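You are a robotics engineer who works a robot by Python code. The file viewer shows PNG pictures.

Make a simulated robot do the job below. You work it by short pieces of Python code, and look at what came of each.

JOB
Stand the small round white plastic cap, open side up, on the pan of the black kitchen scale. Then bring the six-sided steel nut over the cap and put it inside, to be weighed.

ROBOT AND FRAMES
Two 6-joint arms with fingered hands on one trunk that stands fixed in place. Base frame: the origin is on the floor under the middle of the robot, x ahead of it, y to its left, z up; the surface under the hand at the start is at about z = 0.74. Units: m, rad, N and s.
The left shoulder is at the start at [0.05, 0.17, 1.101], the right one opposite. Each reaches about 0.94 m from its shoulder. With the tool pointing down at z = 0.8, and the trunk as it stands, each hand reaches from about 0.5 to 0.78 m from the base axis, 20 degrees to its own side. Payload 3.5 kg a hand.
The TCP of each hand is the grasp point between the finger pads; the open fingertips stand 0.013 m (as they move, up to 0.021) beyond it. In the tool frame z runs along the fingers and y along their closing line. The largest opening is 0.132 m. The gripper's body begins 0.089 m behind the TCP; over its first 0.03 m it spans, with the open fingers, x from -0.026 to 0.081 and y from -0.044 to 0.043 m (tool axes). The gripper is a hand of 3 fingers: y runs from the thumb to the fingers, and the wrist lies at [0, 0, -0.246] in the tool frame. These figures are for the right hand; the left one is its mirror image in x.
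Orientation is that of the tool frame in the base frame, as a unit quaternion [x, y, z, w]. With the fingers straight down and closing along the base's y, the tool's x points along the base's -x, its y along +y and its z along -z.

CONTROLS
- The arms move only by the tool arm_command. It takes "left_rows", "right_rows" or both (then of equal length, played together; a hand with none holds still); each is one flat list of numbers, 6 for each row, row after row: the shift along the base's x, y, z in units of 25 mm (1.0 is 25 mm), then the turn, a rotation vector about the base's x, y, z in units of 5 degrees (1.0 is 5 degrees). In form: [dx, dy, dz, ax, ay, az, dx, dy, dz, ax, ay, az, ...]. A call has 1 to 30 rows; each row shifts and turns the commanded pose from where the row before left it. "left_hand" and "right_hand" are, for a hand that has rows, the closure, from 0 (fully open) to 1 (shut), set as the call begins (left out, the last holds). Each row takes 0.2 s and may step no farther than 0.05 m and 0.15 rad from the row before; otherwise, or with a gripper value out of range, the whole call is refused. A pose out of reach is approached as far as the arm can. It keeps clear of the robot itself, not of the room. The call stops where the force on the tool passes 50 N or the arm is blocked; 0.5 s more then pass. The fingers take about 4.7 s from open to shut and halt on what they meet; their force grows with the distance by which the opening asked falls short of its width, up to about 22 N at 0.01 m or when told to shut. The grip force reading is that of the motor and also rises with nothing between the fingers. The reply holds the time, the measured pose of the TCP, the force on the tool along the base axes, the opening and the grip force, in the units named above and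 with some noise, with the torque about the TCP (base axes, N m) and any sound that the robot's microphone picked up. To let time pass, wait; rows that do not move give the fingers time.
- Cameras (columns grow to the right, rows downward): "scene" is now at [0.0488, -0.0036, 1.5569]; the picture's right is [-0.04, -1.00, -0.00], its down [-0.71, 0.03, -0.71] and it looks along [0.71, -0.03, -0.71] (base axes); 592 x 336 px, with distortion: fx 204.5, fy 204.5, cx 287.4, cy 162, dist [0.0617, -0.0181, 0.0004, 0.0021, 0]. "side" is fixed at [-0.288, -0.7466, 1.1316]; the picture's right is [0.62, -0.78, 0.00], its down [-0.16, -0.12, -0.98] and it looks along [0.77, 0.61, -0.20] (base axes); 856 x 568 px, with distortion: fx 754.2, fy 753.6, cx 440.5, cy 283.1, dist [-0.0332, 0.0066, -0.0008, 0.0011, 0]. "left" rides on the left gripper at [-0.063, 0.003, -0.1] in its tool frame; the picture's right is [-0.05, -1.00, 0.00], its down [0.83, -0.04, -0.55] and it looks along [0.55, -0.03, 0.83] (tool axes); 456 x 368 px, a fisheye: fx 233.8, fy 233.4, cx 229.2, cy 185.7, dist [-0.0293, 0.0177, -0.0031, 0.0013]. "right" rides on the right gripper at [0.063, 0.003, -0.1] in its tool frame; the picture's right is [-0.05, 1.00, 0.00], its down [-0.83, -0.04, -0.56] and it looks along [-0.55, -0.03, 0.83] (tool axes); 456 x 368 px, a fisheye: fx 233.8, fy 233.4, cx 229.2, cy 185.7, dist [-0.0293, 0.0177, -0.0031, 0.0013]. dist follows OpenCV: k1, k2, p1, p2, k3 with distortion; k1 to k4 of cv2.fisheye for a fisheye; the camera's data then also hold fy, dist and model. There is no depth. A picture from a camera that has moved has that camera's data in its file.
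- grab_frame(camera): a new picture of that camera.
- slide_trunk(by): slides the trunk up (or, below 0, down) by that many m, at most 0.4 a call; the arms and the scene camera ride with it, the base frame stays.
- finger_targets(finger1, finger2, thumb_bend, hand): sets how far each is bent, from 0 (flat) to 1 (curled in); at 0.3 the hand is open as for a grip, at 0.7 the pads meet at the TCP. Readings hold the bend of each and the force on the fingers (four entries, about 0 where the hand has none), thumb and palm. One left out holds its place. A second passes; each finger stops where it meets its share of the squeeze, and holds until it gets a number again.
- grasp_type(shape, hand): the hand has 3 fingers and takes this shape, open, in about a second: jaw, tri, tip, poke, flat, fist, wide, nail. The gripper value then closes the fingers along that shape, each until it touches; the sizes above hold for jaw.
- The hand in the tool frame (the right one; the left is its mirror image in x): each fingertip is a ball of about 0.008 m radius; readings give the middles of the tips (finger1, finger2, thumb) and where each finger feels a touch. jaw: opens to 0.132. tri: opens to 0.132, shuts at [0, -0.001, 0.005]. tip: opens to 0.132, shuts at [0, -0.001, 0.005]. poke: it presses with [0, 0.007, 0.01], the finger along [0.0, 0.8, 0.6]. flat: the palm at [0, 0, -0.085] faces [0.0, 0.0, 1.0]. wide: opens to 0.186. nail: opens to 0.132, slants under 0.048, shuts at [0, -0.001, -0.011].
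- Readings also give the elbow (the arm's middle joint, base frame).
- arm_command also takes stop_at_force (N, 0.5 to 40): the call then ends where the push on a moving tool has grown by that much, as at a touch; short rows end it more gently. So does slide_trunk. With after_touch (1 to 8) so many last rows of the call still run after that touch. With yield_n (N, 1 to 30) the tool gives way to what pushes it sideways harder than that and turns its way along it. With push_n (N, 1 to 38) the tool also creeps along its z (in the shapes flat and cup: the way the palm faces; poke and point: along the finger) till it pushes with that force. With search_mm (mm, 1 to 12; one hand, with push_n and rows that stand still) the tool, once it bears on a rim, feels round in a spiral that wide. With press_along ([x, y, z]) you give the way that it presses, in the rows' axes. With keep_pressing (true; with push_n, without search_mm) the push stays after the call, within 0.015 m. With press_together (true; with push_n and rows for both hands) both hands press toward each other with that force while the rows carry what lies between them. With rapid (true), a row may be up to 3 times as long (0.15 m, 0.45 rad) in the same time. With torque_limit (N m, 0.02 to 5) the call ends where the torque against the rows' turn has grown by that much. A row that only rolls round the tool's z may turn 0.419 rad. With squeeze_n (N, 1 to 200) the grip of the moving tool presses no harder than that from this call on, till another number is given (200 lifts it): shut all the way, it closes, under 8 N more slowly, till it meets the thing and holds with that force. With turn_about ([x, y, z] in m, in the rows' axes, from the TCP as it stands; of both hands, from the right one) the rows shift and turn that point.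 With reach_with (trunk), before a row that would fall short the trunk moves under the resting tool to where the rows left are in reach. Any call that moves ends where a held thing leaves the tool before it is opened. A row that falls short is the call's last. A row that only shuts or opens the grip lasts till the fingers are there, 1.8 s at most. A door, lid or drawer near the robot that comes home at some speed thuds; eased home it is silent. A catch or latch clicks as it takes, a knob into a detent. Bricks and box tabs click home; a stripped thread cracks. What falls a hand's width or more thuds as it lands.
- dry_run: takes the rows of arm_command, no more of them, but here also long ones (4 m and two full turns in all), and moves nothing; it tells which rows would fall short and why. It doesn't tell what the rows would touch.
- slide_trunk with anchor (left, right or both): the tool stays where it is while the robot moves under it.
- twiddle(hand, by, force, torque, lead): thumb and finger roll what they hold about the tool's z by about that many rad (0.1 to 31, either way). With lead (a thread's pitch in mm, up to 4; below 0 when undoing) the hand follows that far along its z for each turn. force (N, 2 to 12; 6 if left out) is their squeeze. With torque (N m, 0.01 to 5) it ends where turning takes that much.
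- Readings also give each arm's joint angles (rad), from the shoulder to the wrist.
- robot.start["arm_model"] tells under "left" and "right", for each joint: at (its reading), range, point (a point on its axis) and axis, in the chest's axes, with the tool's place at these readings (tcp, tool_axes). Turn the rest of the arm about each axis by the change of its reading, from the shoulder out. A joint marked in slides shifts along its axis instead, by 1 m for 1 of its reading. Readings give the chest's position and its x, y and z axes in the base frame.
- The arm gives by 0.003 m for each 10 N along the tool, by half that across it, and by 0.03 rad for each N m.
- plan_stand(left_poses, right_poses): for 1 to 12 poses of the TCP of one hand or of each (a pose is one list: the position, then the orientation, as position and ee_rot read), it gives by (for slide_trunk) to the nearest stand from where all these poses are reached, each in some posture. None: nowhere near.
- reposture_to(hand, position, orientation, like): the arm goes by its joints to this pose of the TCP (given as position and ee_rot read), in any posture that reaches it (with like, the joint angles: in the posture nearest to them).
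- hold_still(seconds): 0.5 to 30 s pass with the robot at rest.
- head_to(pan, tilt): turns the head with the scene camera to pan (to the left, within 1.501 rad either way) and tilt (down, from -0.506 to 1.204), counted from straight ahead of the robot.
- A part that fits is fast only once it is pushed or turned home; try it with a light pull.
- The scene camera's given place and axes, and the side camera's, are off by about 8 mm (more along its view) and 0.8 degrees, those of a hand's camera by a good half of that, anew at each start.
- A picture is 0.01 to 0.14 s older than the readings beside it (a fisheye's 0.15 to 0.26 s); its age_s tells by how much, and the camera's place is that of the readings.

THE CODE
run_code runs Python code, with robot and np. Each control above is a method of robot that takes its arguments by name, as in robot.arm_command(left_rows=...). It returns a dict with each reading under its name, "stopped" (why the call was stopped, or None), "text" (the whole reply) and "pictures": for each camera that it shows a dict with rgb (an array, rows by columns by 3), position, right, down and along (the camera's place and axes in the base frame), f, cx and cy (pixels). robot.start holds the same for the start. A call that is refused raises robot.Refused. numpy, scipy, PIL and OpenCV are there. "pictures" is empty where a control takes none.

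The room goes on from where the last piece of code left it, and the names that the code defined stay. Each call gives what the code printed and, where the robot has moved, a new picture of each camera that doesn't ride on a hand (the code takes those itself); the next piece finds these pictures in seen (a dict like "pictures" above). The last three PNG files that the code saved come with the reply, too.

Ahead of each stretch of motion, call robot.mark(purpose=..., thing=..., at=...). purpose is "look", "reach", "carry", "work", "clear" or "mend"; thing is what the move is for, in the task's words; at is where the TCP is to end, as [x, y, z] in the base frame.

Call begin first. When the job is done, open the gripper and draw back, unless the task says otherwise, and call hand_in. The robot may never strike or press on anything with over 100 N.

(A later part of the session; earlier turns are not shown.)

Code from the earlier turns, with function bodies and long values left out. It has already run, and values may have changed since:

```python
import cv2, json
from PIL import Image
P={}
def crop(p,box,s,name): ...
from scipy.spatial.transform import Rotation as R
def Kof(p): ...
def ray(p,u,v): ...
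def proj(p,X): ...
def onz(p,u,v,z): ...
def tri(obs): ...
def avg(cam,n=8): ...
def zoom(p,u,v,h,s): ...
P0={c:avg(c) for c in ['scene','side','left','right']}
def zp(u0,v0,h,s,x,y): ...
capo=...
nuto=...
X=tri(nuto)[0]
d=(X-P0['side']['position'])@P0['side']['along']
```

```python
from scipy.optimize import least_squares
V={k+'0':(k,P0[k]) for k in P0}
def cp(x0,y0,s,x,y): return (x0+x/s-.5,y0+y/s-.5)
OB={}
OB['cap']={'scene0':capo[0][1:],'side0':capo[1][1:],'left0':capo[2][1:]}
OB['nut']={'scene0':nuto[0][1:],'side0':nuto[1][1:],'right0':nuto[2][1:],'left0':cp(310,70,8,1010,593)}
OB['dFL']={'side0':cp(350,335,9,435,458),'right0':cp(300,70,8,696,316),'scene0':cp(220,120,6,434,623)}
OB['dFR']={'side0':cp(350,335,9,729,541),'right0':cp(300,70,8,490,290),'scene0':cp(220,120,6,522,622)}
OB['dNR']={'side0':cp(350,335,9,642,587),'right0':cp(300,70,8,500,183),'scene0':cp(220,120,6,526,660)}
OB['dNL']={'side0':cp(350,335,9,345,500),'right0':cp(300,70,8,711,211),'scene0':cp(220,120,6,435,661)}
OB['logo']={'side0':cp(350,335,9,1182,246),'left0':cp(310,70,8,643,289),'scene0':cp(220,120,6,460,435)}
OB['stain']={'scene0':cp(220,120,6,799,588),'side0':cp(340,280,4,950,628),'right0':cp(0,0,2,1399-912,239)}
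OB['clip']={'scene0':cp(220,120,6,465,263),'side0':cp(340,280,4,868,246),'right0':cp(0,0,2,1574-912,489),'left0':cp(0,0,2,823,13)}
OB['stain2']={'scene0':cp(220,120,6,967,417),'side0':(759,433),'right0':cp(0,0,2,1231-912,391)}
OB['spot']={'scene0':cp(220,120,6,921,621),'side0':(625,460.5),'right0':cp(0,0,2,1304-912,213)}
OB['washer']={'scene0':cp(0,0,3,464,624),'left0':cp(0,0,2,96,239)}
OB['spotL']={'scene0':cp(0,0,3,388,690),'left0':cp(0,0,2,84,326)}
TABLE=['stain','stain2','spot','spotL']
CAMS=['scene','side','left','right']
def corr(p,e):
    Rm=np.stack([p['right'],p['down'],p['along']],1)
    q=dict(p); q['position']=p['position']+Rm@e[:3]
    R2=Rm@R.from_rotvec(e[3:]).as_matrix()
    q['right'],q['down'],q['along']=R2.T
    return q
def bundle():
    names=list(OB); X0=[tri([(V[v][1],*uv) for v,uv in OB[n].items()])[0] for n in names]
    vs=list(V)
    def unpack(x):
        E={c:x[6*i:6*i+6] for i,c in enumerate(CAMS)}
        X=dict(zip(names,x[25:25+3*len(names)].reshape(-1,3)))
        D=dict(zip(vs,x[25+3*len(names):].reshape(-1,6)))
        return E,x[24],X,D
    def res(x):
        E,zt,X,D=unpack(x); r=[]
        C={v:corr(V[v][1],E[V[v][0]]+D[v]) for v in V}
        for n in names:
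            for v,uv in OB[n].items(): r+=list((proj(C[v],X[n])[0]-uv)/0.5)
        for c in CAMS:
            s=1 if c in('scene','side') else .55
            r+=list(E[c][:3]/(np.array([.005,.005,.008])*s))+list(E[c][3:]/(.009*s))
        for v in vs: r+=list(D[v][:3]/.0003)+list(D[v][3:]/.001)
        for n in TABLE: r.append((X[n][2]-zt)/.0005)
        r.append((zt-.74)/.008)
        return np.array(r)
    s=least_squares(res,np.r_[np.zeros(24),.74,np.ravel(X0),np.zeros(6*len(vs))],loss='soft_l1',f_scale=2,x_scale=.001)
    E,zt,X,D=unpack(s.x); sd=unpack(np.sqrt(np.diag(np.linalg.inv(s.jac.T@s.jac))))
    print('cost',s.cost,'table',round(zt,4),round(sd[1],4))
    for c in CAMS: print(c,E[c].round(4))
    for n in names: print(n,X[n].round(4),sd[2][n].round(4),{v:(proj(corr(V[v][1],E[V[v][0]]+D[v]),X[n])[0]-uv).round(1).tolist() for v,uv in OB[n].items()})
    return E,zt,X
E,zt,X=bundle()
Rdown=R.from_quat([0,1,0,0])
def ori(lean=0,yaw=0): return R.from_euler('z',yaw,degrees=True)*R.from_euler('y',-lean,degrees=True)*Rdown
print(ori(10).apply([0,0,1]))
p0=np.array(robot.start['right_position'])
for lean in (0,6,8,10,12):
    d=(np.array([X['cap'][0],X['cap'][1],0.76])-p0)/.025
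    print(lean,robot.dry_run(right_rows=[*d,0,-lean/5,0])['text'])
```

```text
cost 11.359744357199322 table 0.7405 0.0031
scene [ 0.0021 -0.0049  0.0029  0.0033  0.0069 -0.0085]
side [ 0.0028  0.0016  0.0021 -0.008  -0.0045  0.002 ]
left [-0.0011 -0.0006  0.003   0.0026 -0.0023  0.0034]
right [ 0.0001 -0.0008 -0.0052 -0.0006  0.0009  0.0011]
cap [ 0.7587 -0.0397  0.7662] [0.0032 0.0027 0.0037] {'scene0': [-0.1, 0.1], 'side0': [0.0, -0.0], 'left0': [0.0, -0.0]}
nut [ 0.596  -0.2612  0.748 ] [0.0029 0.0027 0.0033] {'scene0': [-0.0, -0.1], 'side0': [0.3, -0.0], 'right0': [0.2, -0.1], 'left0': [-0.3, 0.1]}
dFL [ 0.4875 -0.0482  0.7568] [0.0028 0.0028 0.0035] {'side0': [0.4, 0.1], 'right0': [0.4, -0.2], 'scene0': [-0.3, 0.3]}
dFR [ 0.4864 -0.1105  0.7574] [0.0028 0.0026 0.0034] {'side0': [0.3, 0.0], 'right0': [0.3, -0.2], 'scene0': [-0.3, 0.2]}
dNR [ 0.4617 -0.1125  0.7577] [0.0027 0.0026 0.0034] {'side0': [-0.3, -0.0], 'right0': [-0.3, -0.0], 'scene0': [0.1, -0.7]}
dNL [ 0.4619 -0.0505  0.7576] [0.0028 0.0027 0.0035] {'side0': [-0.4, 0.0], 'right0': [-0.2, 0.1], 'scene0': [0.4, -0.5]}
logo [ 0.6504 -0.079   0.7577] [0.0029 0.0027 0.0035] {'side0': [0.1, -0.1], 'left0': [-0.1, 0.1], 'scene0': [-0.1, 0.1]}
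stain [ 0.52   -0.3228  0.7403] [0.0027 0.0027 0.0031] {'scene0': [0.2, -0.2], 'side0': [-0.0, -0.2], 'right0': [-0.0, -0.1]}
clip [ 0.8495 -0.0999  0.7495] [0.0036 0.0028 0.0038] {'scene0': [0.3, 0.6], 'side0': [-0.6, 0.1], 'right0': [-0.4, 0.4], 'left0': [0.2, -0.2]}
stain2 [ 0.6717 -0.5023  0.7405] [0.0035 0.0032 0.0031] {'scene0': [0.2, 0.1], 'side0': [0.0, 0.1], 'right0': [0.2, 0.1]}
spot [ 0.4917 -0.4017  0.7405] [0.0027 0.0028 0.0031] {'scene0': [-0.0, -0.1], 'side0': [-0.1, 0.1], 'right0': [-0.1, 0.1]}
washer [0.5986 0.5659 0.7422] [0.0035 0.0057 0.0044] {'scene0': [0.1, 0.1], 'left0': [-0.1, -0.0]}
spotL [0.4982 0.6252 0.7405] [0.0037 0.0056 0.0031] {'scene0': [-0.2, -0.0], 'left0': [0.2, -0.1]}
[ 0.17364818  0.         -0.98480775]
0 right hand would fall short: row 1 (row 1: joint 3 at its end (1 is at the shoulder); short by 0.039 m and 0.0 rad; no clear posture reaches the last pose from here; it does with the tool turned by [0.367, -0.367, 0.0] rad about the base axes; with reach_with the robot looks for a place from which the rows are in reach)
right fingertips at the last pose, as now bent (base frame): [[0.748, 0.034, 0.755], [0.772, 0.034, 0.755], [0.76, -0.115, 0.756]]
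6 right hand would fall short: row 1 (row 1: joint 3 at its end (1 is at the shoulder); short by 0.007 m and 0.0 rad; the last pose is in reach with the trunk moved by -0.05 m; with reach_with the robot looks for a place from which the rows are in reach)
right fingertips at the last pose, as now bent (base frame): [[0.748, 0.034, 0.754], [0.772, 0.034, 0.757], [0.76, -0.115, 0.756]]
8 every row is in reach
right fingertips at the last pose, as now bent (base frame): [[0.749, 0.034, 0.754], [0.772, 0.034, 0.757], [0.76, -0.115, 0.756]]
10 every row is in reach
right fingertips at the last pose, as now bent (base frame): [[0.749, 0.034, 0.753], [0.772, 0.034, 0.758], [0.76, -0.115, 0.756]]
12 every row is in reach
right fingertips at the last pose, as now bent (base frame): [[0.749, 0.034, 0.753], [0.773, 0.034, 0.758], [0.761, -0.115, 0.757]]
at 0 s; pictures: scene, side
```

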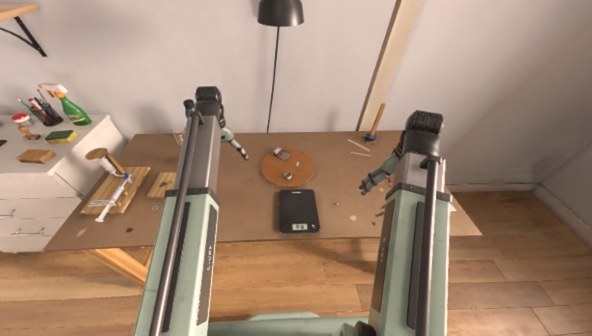

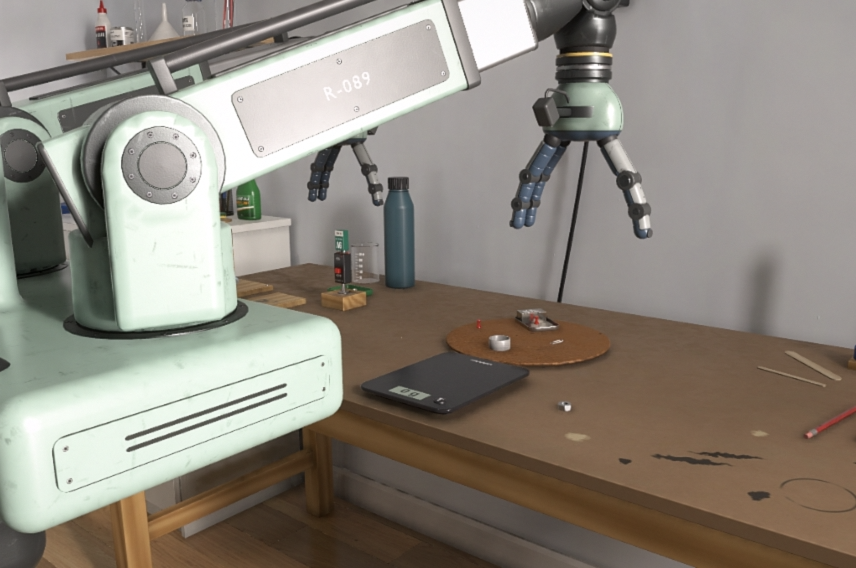

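```python
S={'p':np.array(robot.start['right_position']),'R':Rdown,'last':robot.start}
def show(r):
    print({k.replace('right_',''):v for k,v in r.items() if (k.startswith('right_') or k in('stopped','time_s','chest position') or 'sound' in k) })
def rows_to(p1,R1=None,n=10,ctrl=None,ease=True):
    p0=S['p'];R0=S['R'];R1=R0 if R1 is None else R1
    pts=[p0]+[np.array(c,float) for c in (ctrl or [])]+[np.array(p1,float)]
    def bez(t):
        q=pts
        while len(q)>1: q=[a*(1-t)+b*t for a,b in zip(q,q[1:])]
        return q[0]
    tt=np.linspace(0,1,400);C=np.array([bez(t) for t in tt]);L=np.r_[0,np.cumsum(np.linalg.norm(np.diff(C,axis=0),axis=1))]
    s=np.linspace(0,1,n+1)
    if ease: s=(1-np.cos(np.pi*s))/2
    Q=np.stack([np.interp(s*L[-1],L,C[:,i]) for i in range(3)],1)
    rv=(R1*R0.inv()).as_rotvec()
    return np.hstack([np.diff(Q,axis=0)/.025,np.outer(np.diff(s),rv)/np.radians(5)])
def go(p1,R1=None,n=10,ctrl=None,ease=True,pad=0,**kw):
    rows=np.vstack([rows_to(p1,R1,n,ctrl,ease),np.zeros((pad,6))])
    r=robot.arm_command(right_rows=rows.ravel().tolist(),**kw)
    S['p']=np.array(p1,float) if not r['stopped'] else np.array(r['right_position'])
    if R1 is not None: S['R']=R1
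    S['last']=r; show(r); return r
Rc=ori(9); zc=Rc.apply([0,0,1])
capg=np.array([X['cap'][0],X['cap'][1],0.7595])-0.011*zc
hover=capg-0.05*zc
print(capg,hover,robot.dry_run(right_rows=rows_to(hover,Rc,18,[hover+[-0.03,-0.02,0.09]]).ravel().tolist())['text'])
robot.mark(purpose='reach',thing='white plastic cap',at=capg.round(4).tolist())
r=go(hover,Rc,18,[hover+[-0.03,-0.02,0.09]],right_hand=0.52)
print(r['text'])
P1={c:avg(c) for c in ['side','right','left']}
crop(P1['right'],(0,0,456,368),3,'a.png')
crop(P1['side'],(420,240,600,380),6,'b.png')
print(proj(corr(P1['right'],E['right']),X['cap']))
```

```text
[ 0.75695173 -0.03973474  0.77036457] [ 0.74913    -0.03973474  0.81974899] every row is in reach
right fingertips at the last pose, as now bent (base frame): [[0.739, 0.034, 0.813], [0.763, 0.034, 0.817], [0.751, -0.115, 0.816]]
{'stopped': None, 'time_s': 4.8, 'position': [0.7501, -0.0396, 0.8214], 'ee_rot': [0.002, 0.997, -0.001, 0.076], 'wrist_force': [0.0, 0.5, -1.1], 'wrist_torque': [0.05, 0.0, 0.0], 'gripper_width': 0.0628, 'gripper_force': 0.0, 'shape': 'jaw', 'bend': [0.51, 0.51, 0.51], 'finger forces': [0.1, 0.0, 0.1, 0.1, 0.0, 0.1], 'fingertips': [[0.0118, 0.039, 0.0045], [-0.0117, 0.0389, 0.0057], [-0.0001, -0.0396, 0.0044]], 'joint angles': [-0.194, 1.518, 0.0, 0.257, -0.031, -1.368, -1.368], 'elbow': [0.6165, -0.059, 1.0693], 'chest position': [0.0012, 0.0009, 1.0999]}
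time_s: 4.8
left_position: [0.6379, 0.2036, 1.008]
left_ee_rot: [0.0, 1.0, 0.0, -0.001]
left_wrist_force: [0.1, -0.1, 0.4]
left_wrist_torque: [0.03, 0.02, -0.02]
left_gripper_width: 0.1318
left_gripper_force: 0.0
left_shape: jaw
left_bend: [0.3, 0.3, 0.3]
left_finger forces: [0.1, 0.0, 0.1, 0.0, 0.0, 0.0]
left_fingertips: [[-0.0122, 0.0732, 0.0055], [0.0122, 0.0736, 0.0047], [-0.0005, -0.075, 0.0039]]
left_joint angles: [0.058, 1.827, 0.0, 0.188, -0.002, -1.826, 1.513]
left_elbow: [0.5416, 0.1977, 1.2318]
right_position: [0.7501, -0.0396, 0.8214]
right_ee_rot: [0.002, 0.997, -0.001, 0.076]
right_wrist_force: [0.0, 0.5, -1.1]
right_wrist_torque: [0.05, 0.0, 0.0]
right_gripper_width: 0.0628
right_gripper_force: 0.0
right_shape: jaw
right_bend: [0.51, 0.51, 0.51]
right_finger forces: [0.1, 0.0, 0.1, 0.1, 0.0, 0.1]
right_fingertips: [[0.0118, 0.039, 0.0045], [-0.0117, 0.0389, 0.0057], [-0.0001, -0.0396, 0.0044]]
right_joint angles: [-0.194, 1.518, 0.0, 0.257, -0.031, -1.368, -1.368]
right_elbow: [0.6165, -0.059, 1.0693]
right joints allow a turn about the tool's z of: [4.363, -1.571]
trunk travel left (down, up): [-0.586, 0.124]
chest position: [0.0012, 0.0009, 1.0999]
chest axes: [[1.0, 0.0, -0.0004], [0.0, 1.0, -0.0002], [0.0004, 0.0002, 1.0]]
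head pan, tilt: [-0.038, 0.785]
[[228.72135569 139.67159269]]
at 5 s; pictures: scene, side, a.png, b.png
```

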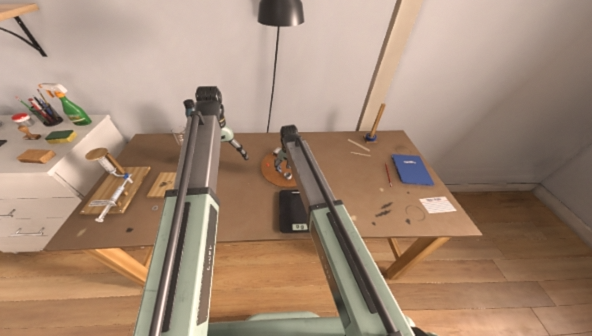

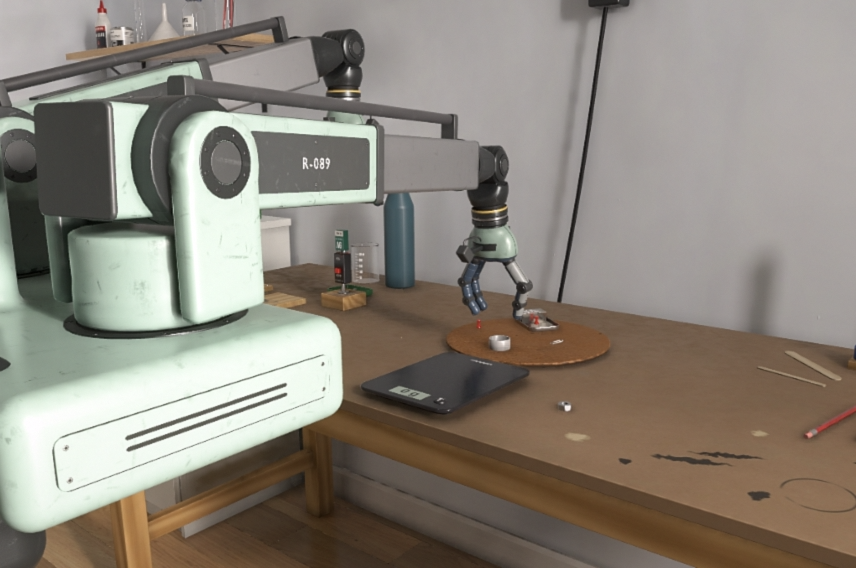

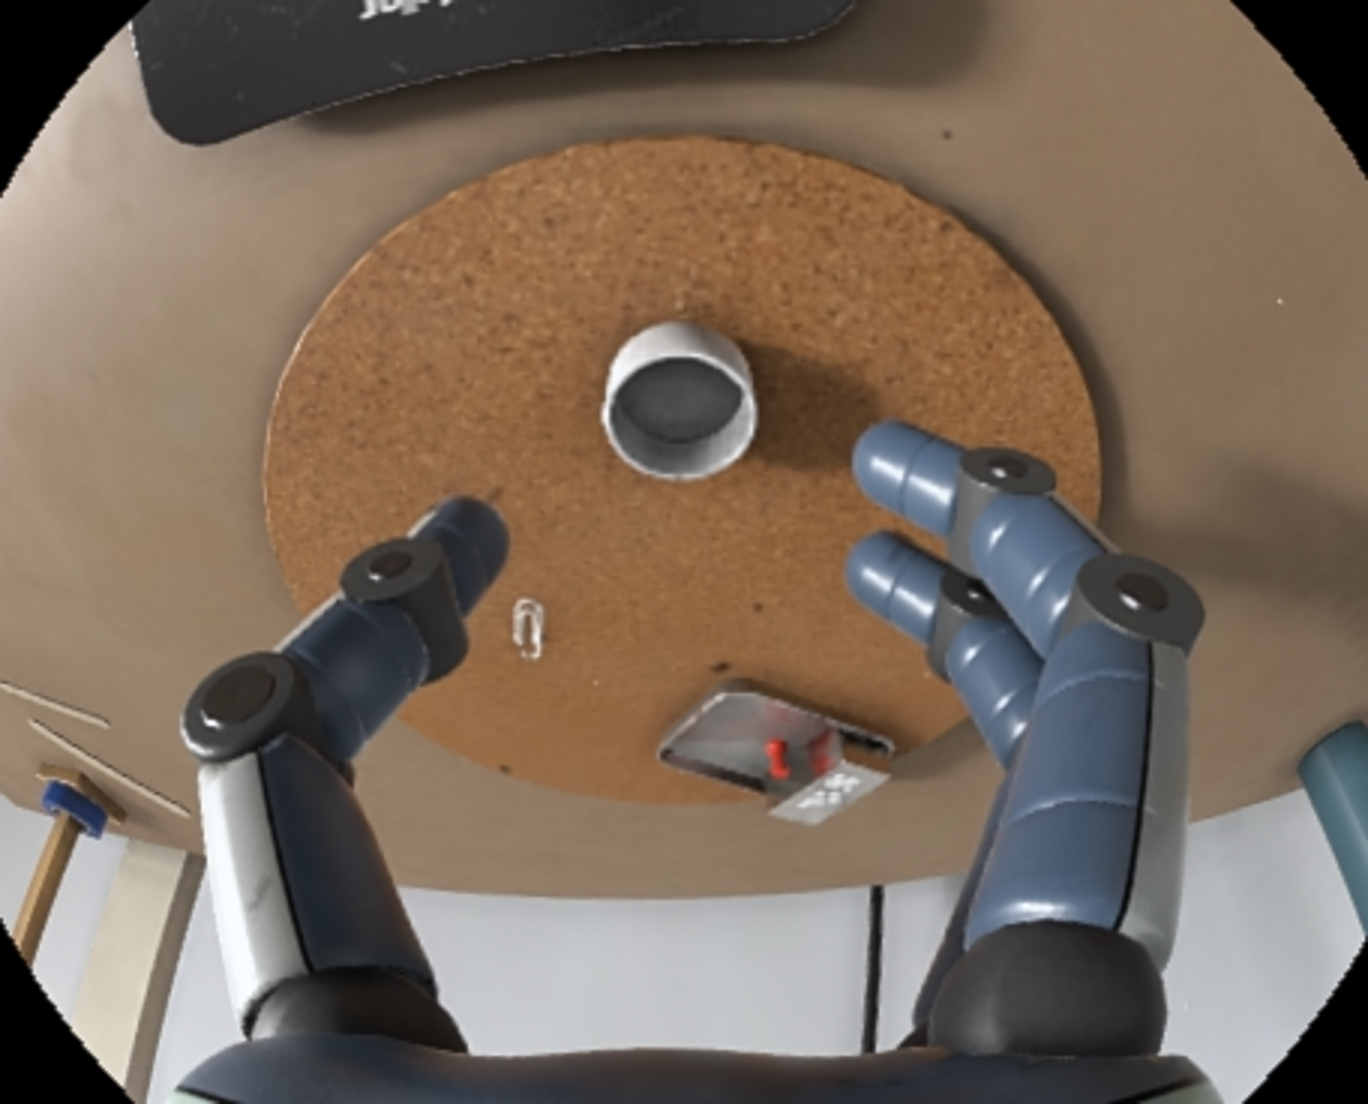

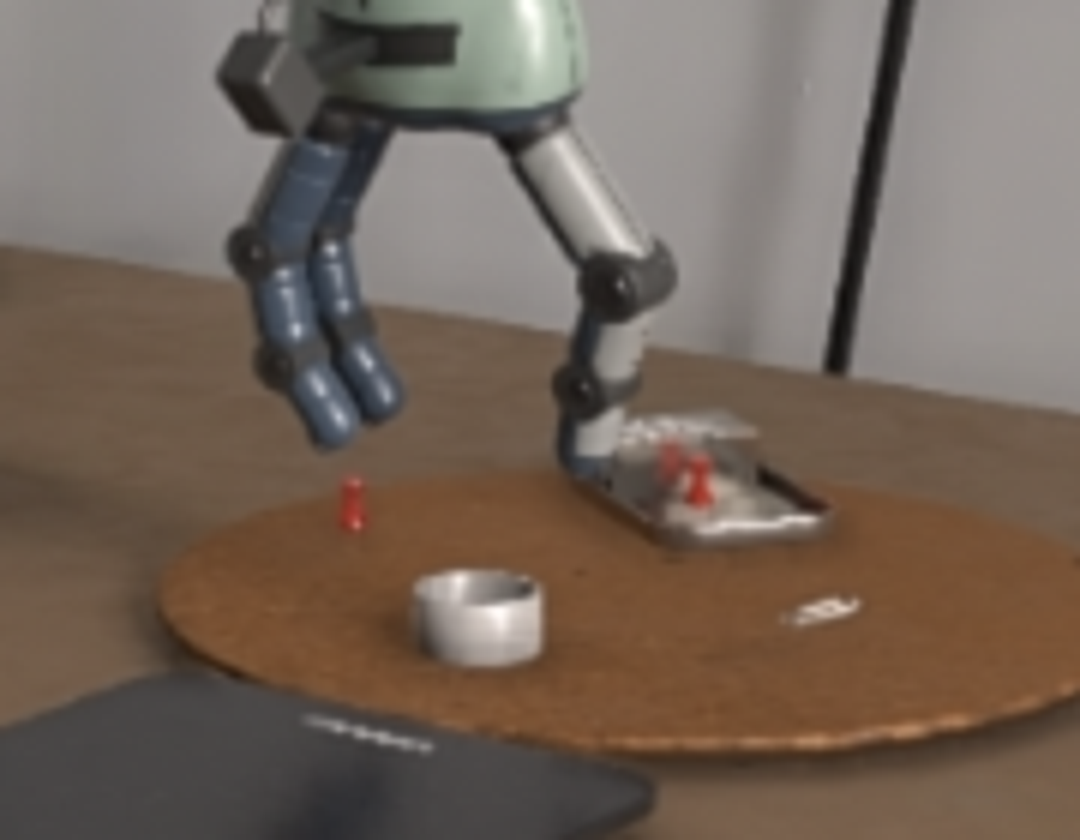

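```python
def toolpose_from_cam(p):
    # tool pose from the nominal hand camera's pose
    Rm=np.stack([p['right'],p['down'],p['along']],1)
    Rt=Rm@RCT.T; return p['position']-Rt@PCT,Rt
r=robot.grab_frame(camera='right'); print(r.keys())
# nominal camera in tool frame from the two readings
Rs=[];ps=[]
for p,rd in((P0['right'],robot.start),(P1['right'],S['last'])):
    Rt=R.from_quat(rd['right_ee_rot']).as_matrix()
    Rs.append(Rt.T@np.stack([p['right'],p['down'],p['along']],1)); ps.append(Rt.T@(p['position']-rd['right_position']))
print(ps); RCT=np.mean(Rs,0);PCT=np.mean(ps,0)
def tips(rd): return np.array(rd['right_position'])+R.from_quat(rd['right_ee_rot']).apply(rd['right_fingertips'])
rd1=S['last']
FIX=[]
T=tips(rd1)
for t,a,b in zip(T,[(893,461),(886,570),(468,536)],[(335,426),(380,398),(585,457)]):
    FIX+= [('right1',t,cp(0,0,3,*a)),('side0',t,cp(420,240,6,*b))]
V['right1']=('right',P1['right'])
OB['cap']['right1']=cp(0,0,3,680.5,417)
OB['clip']['right1']=cp(0,0,3,529,629)
def bundle(verbose=('cap','nut','logo','clip')):
    names=list(OB); X0=[tri([(V[v][1],*uv) for v,uv in OB[n].items()])[0] for n in names]
    vs=list(V)
    def unpack(x):
        E={c:x[6*i:6*i+6] for i,c in enumerate(CAMS)}
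        X=dict(zip(names,x[25:25+3*len(names)].reshape(-1,3)))
        D=dict(zip(vs,x[25+3*len(names):].reshape(-1,6)))
        return E,x[24],X,D
    def res(x):
        E,zt,X,D=unpack(x); r=[]
        C={v:corr(V[v][1],E[V[v][0]]+D[v]) for v in V}
        for n in names:
            for v,uv in OB[n].items(): r+=list((proj(C[v],X[n])[0]-uv)/0.5)
        for v,t,uv in FIX: r+=list((proj(C[v],t)[0]-uv)/(1.0 if v.startswith('right') else .6))
        for c in CAMS:
            s=1 if c in('scene','side') else .55
            r+=list(E[c][:3]/(np.array([.005,.005,.008])*s))+list(E[c][3:]/(.009*s))
        for v in vs: r+=list(D[v][:3]/.0003)+list(D[v][3:]/.001)
        for n in TABLE: r.append((X[n][2]-zt)/.0005)
        r.append((zt-.74)/.008)
        return np.array(r)
    s=least_squares(res,np.r_[np.zeros(24),.74,np.ravel(X0),np.zeros(6*len(vs))],loss='soft_l1',f_scale=2,x_scale=.001)
    E,zt,X,D=unpack(s.x); sd=unpack(np.sqrt(np.diag(np.linalg.inv(s.jac.T@s.jac))))
    print('cost',s.cost,'table',round(zt,4),round(sd[1],4))
    for c in CAMS: print(c,E[c].round(4))
    for n in verbose: print(n,X[n].round(4),sd[2][n].round(4),{v:(proj(corr(V[v][1],E[V[v][0]]+D[v]),X[n])[0]-uv).round(1).tolist() for v,uv in OB[n].items()})
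    print([(v,(proj(corr(V[v][1],E[V[v][0]]+D[v]),t)[0]-uv).round(1).tolist()) for v,t,uv in FIX])
    return E,zt,X
E,zt,X=bundle()
def circ(c,r,n=(0,0,1),m=48,a0=0):
    n=np.array(n,float);n/=np.linalg.norm(n)
    if abs(n[2])>.999: a=np.array([1.,0,0])
    else: a=np.cross(n,[0,0,1]);a/=np.linalg.norm(a)
    b=np.cross(n,a);t=np.linspace(0,2*np.pi,m+1)+a0
    return np.array(c)+r*(np.outer(np.cos(t),a)+np.outer(np.sin(t),b))
def overlay(p,box,s,curves,balls=(),name=None):
    im=Image.fromarray(p['rgb']).crop(box); im=np.array(im.resize((im.width*s,im.height*s),Image.BICUBIC))
    for c in list(curves)+[circ(b,.008,b-p['position']) for b in balls]:
        uv=(proj(p,c)+.5-box[:2])*s
        cv2.polylines(im,[(uv*16).round().astype(np.int32)],False,(0,255,0),1,cv2.LINE_AA,4)
    if name: Image.fromarray(im).save(name)
    return im
cs=[circ(X['cap'],.018),circ(X['cap']-[0,0,.018],.018)]
overlay(corr(P1['right'],E['right']),(130,90,330,220),7,cs,T,'a.png')
overlay(corr(P1['side'],E['side']),(450,285,550,365),11,cs,T,'b.png');
```

```text
dict_keys(['stopped', 'text', 'taken', 'pictures'])
[array([ 0.05989168,  0.00421979, -0.0994    ]), array([ 0.06193271,  0.003035  , -0.09893623])]
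cost 16.30126971442439 table 0.743 0.0018
scene [ 0.002  -0.0048  0.005   0.0038  0.0066 -0.0091]
side [ 0.0026  0.0011  0.006  -0.0067 -0.0051  0.0016]
left [-0.0004  0.0008  0.0029  0.0017 -0.0018  0.0035]
right [ 0.0017 -0.0003 -0.0057 -0.0013  0.0014  0.0003]
cap [ 0.7567 -0.0396  0.7689] [0.0009 0.0005 0.0011] {'scene0': [-0.1, 0.2], 'side0': [0.0, 0.2], 'left0': [0.1, 0.3], 'right1': [0.1, 0.1]}
nut [ 0.5953 -0.2599  0.7508] [0.0013 0.001  0.0014] {'scene0': [-0.0, -0.1], 'side0': [0.3, -0.1], 'right0': [0.1, -0.1], 'left0': [-0.3, 0.1]}
logo [ 0.6493 -0.0784  0.7605] [0.0012 0.0011 0.0011] {'side0': [0.1, -0.1], 'left0': [-0.1, 0.1], 'scene0': [-0.1, 0.1]}
clip [ 0.8476 -0.0988  0.7527] [0.0012 0.0008 0.0011] {'scene0': [0.3, 0.5], 'side0': [-0.8, 0.1], 'right0': [-0.4, 0.5], 'left0': [0.2, -0.4], 'right1': [-0.1, -0.1]}
[('right1', [1.1, -0.0]), ('side0', [-0.3, -0.2]), ('right1', [-1.3, -1.0]), ('side0', [0.3, 0.6]), ('right1', [0.2, 0.6]), ('side0', [0.1, -0.9])]
at 5 s; pictures: a.png, b.png
```

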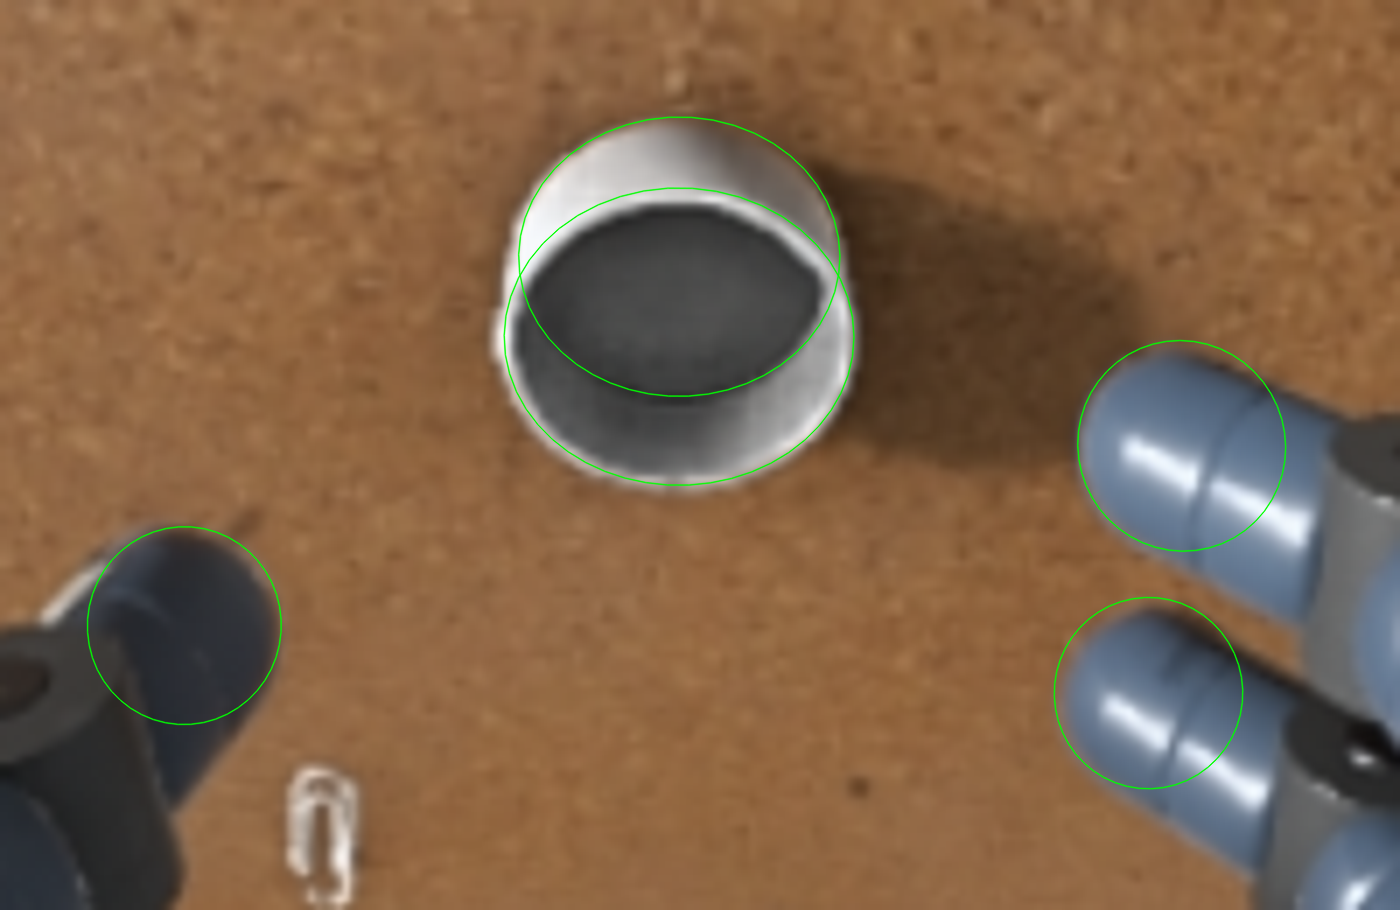

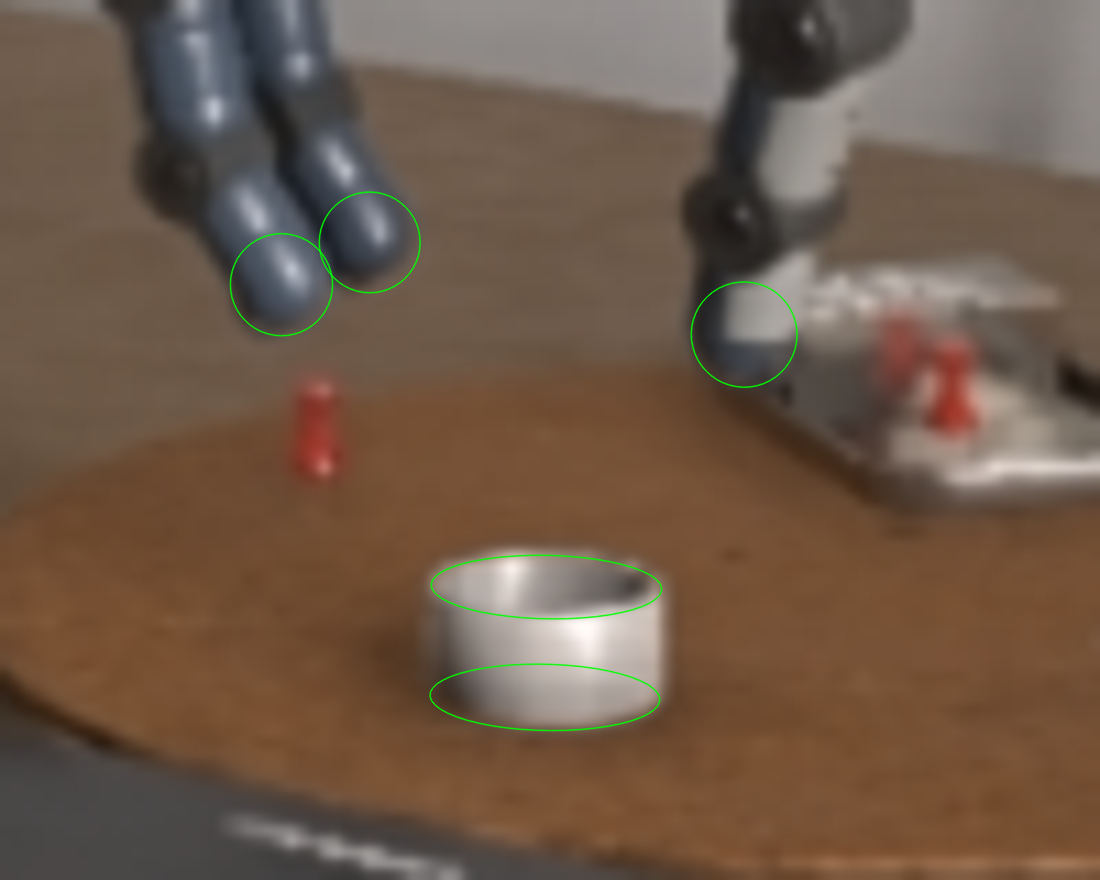

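```python
S['p']=np.array([0.7500,-0.0396,0.8210])
capg=np.array([0.7559,-0.0402,0.766])
robot.mark(purpose='reach',thing='white plastic cap',at=capg.tolist())
r=go(capg,None,7,right_hand=0.6)
rd2=r
P2={c:avg(c) for c in ['side','right']}
T=tips(r);print(T)
overlay(corr(P2['right'],E['right']),(130,110,330,240),7,cs,T,'a.png')
overlay(corr(P2['side'],E['side']),(450,285,550,365),11,cs,T,'b.png');
```

```text
{'stopped': None, 'time_s': 6.5, 'position': [0.7566, -0.0402, 0.7648], 'ee_rot': [0.002, 0.997, -0.001, 0.076], 'wrist_force': [0.2, 0.5, 0.0], 'wrist_torque': [0.0, -0.01, 0.0], 'gripper_width': 0.0523, 'gripper_force': 0.0, 'shape': 'jaw', 'bend': [0.54, 0.54, 0.54], 'finger forces': [0.1, 0.0, 0.1, 0.0, 0.0, 0.0], 'fingertips': [[0.013, 0.0336, 0.0055], [-0.0125, 0.0339, 0.0059], [0.0009, -0.0346, 0.0041]], 'joint angles': [-0.192, 1.44, 0.0, 0.267, -0.031, -1.29, -1.368], 'elbow': [0.6202, -0.0599, 1.0246], 'chest position': [0.0013, 0.0009, 1.0999]}
[[ 0.74472309 -0.0065631   0.75733623]
 [ 0.76999012 -0.00636186  0.76080563]
 [ 0.75618858 -0.07480562  0.76066945]]
at 6 s; pictures: scene, side, a.png, b.png
```

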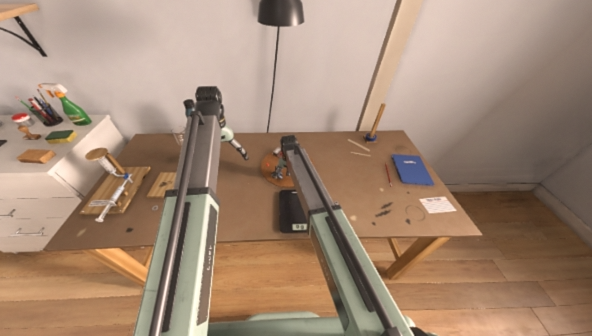

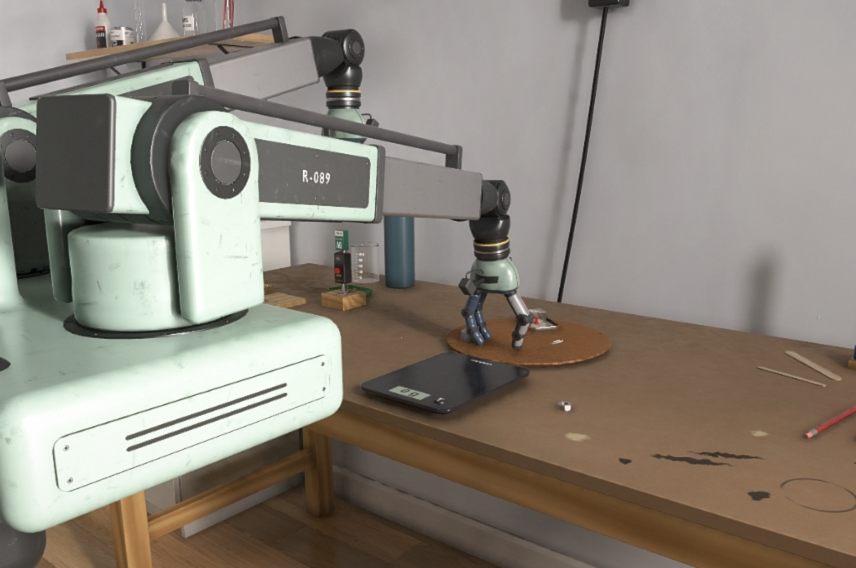

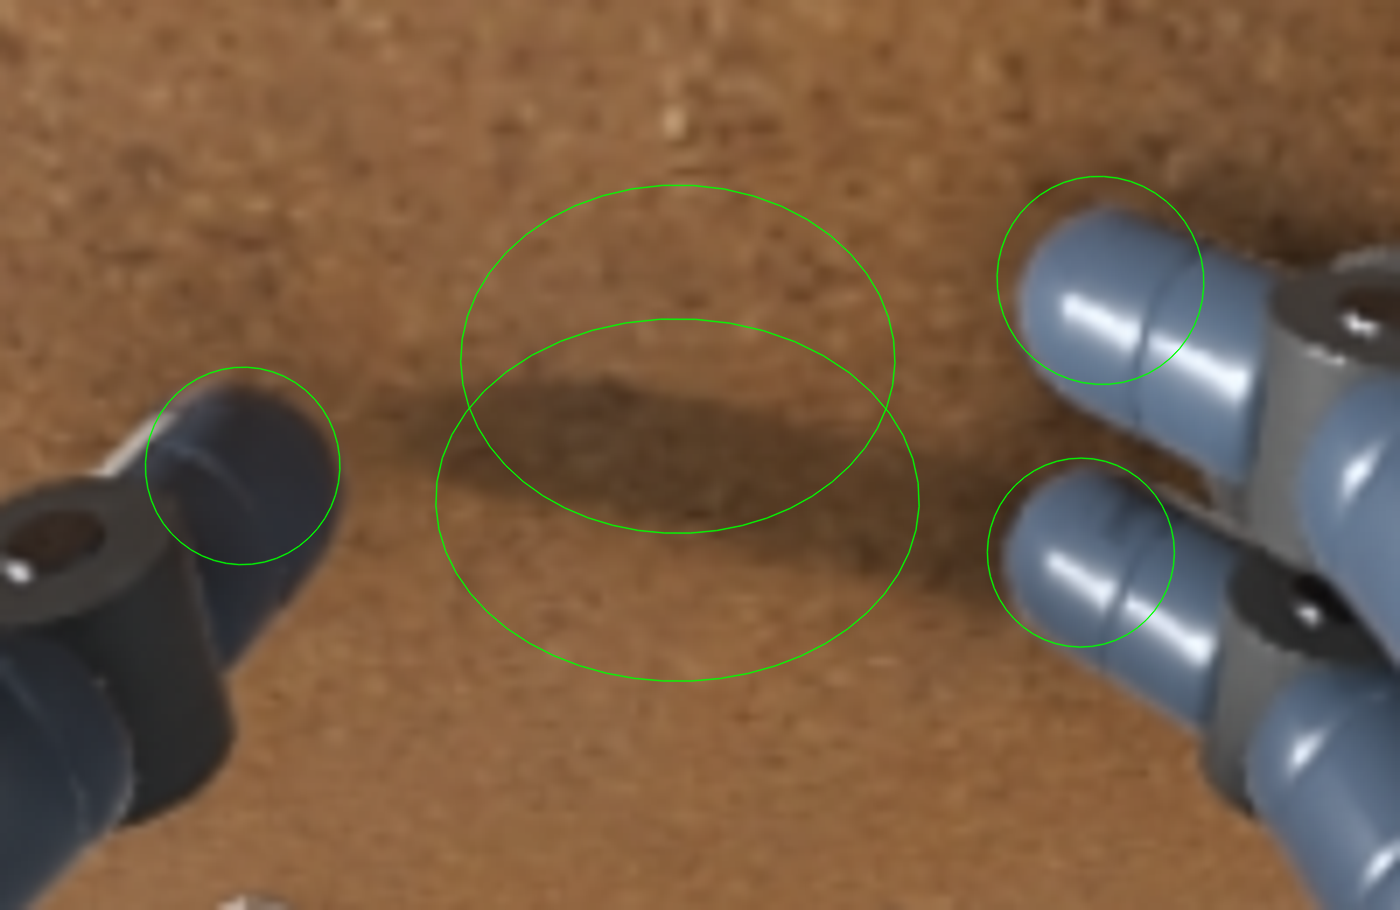

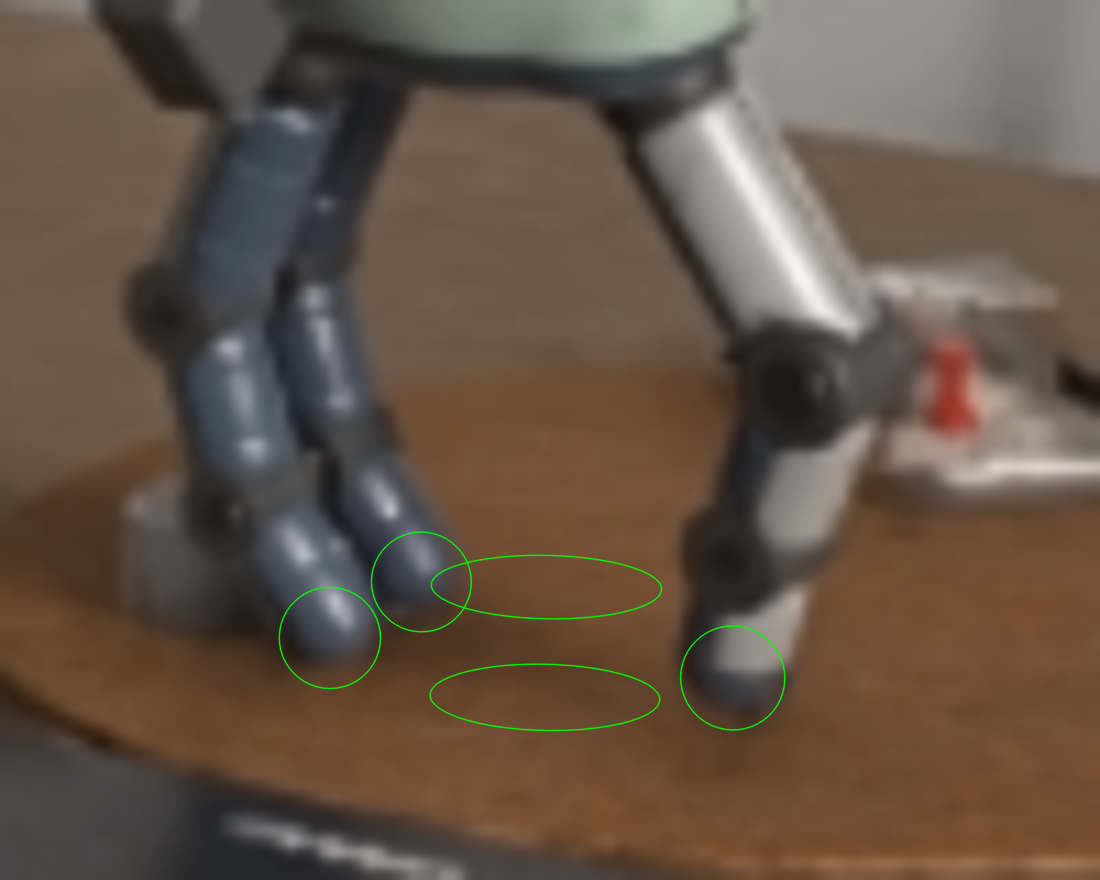

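```python
print(rd2['text'])
P2={c:avg(c) for c in ['side','right','left','scene']}
crop(P2['right'],(0,0,456,368),3,'a.png')
a=np.array(Image.fromarray(P2['left']['rgb']).crop((290,0,440,120)).resize((900,720),Image.BICUBIC))
b=np.array(Image.fromarray(P1['left']['rgb']).crop((290,0,440,120)).resize((900,720),Image.BICUBIC))
Image.fromarray(np.hstack([b,a])).save('b.png')
Image.fromarray(np.hstack([zoom(P2['scene'],280,170,30,12),zoom(P2['side'],475,335,30,12)])).save('c.png')
```

```text
time_s: 6.5
left_position: [0.6379, 0.2036, 1.008]
left_ee_rot: [0.0, 1.0, 0.0, -0.001]
left_wrist_force: [0.8, 0.1, 0.1]
left_wrist_torque: [-0.03, -0.03, -0.02]
left_gripper_width: 0.1318
left_gripper_force: 0.1
left_shape: jaw
left_bend: [0.3, 0.3, 0.3]
left_finger forces: [0.0, 0.0, 0.1, 0.1, 0.1, 0.1]
left_fingertips: [[-0.0122, 0.0732, 0.0055], [0.0122, 0.0736, 0.0047], [-0.0005, -0.075, 0.0039]]
left_joint angles: [0.058, 1.827, 0.0, 0.188, -0.002, -1.826, 1.513]
left_elbow: [0.5416, 0.1977, 1.2318]
right_position: [0.7566, -0.0402, 0.7648]
right_ee_rot: [0.002, 0.997, -0.001, 0.076]
right_wrist_force: [0.2, 0.5, 0.0]
right_wrist_torque: [0.0, -0.01, 0.0]
right_gripper_width: 0.0523
right_gripper_force: 0.0
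right_shape: jaw
right_bend: [0.54, 0.54, 0.54]
right_finger forces: [0.1, 0.0, 0.1, 0.0, 0.0, 0.0]
right_fingertips: [[0.013, 0.0336, 0.0055], [-0.0125, 0.0339, 0.0059], [0.0009, -0.0346, 0.0041]]
right_joint angles: [-0.192, 1.44, 0.0, 0.267, -0.031, -1.29, -1.368]
right_elbow: [0.6202, -0.0599, 1.0246]
right joints allow a turn about the tool's z of: [4.363, -1.571]
trunk travel left (down, up): [-0.586, 0.124]
chest position: [0.0013, 0.0009, 1.0999]
chest axes: [[1.0, 0.0, -0.0004], [0.0, 1.0, -0.0002], [0.0004, 0.0002, 1.0]]
head pan, tilt: [-0.038, 0.785]
at 6 s; pictures: a.png, b.png, c.png
```

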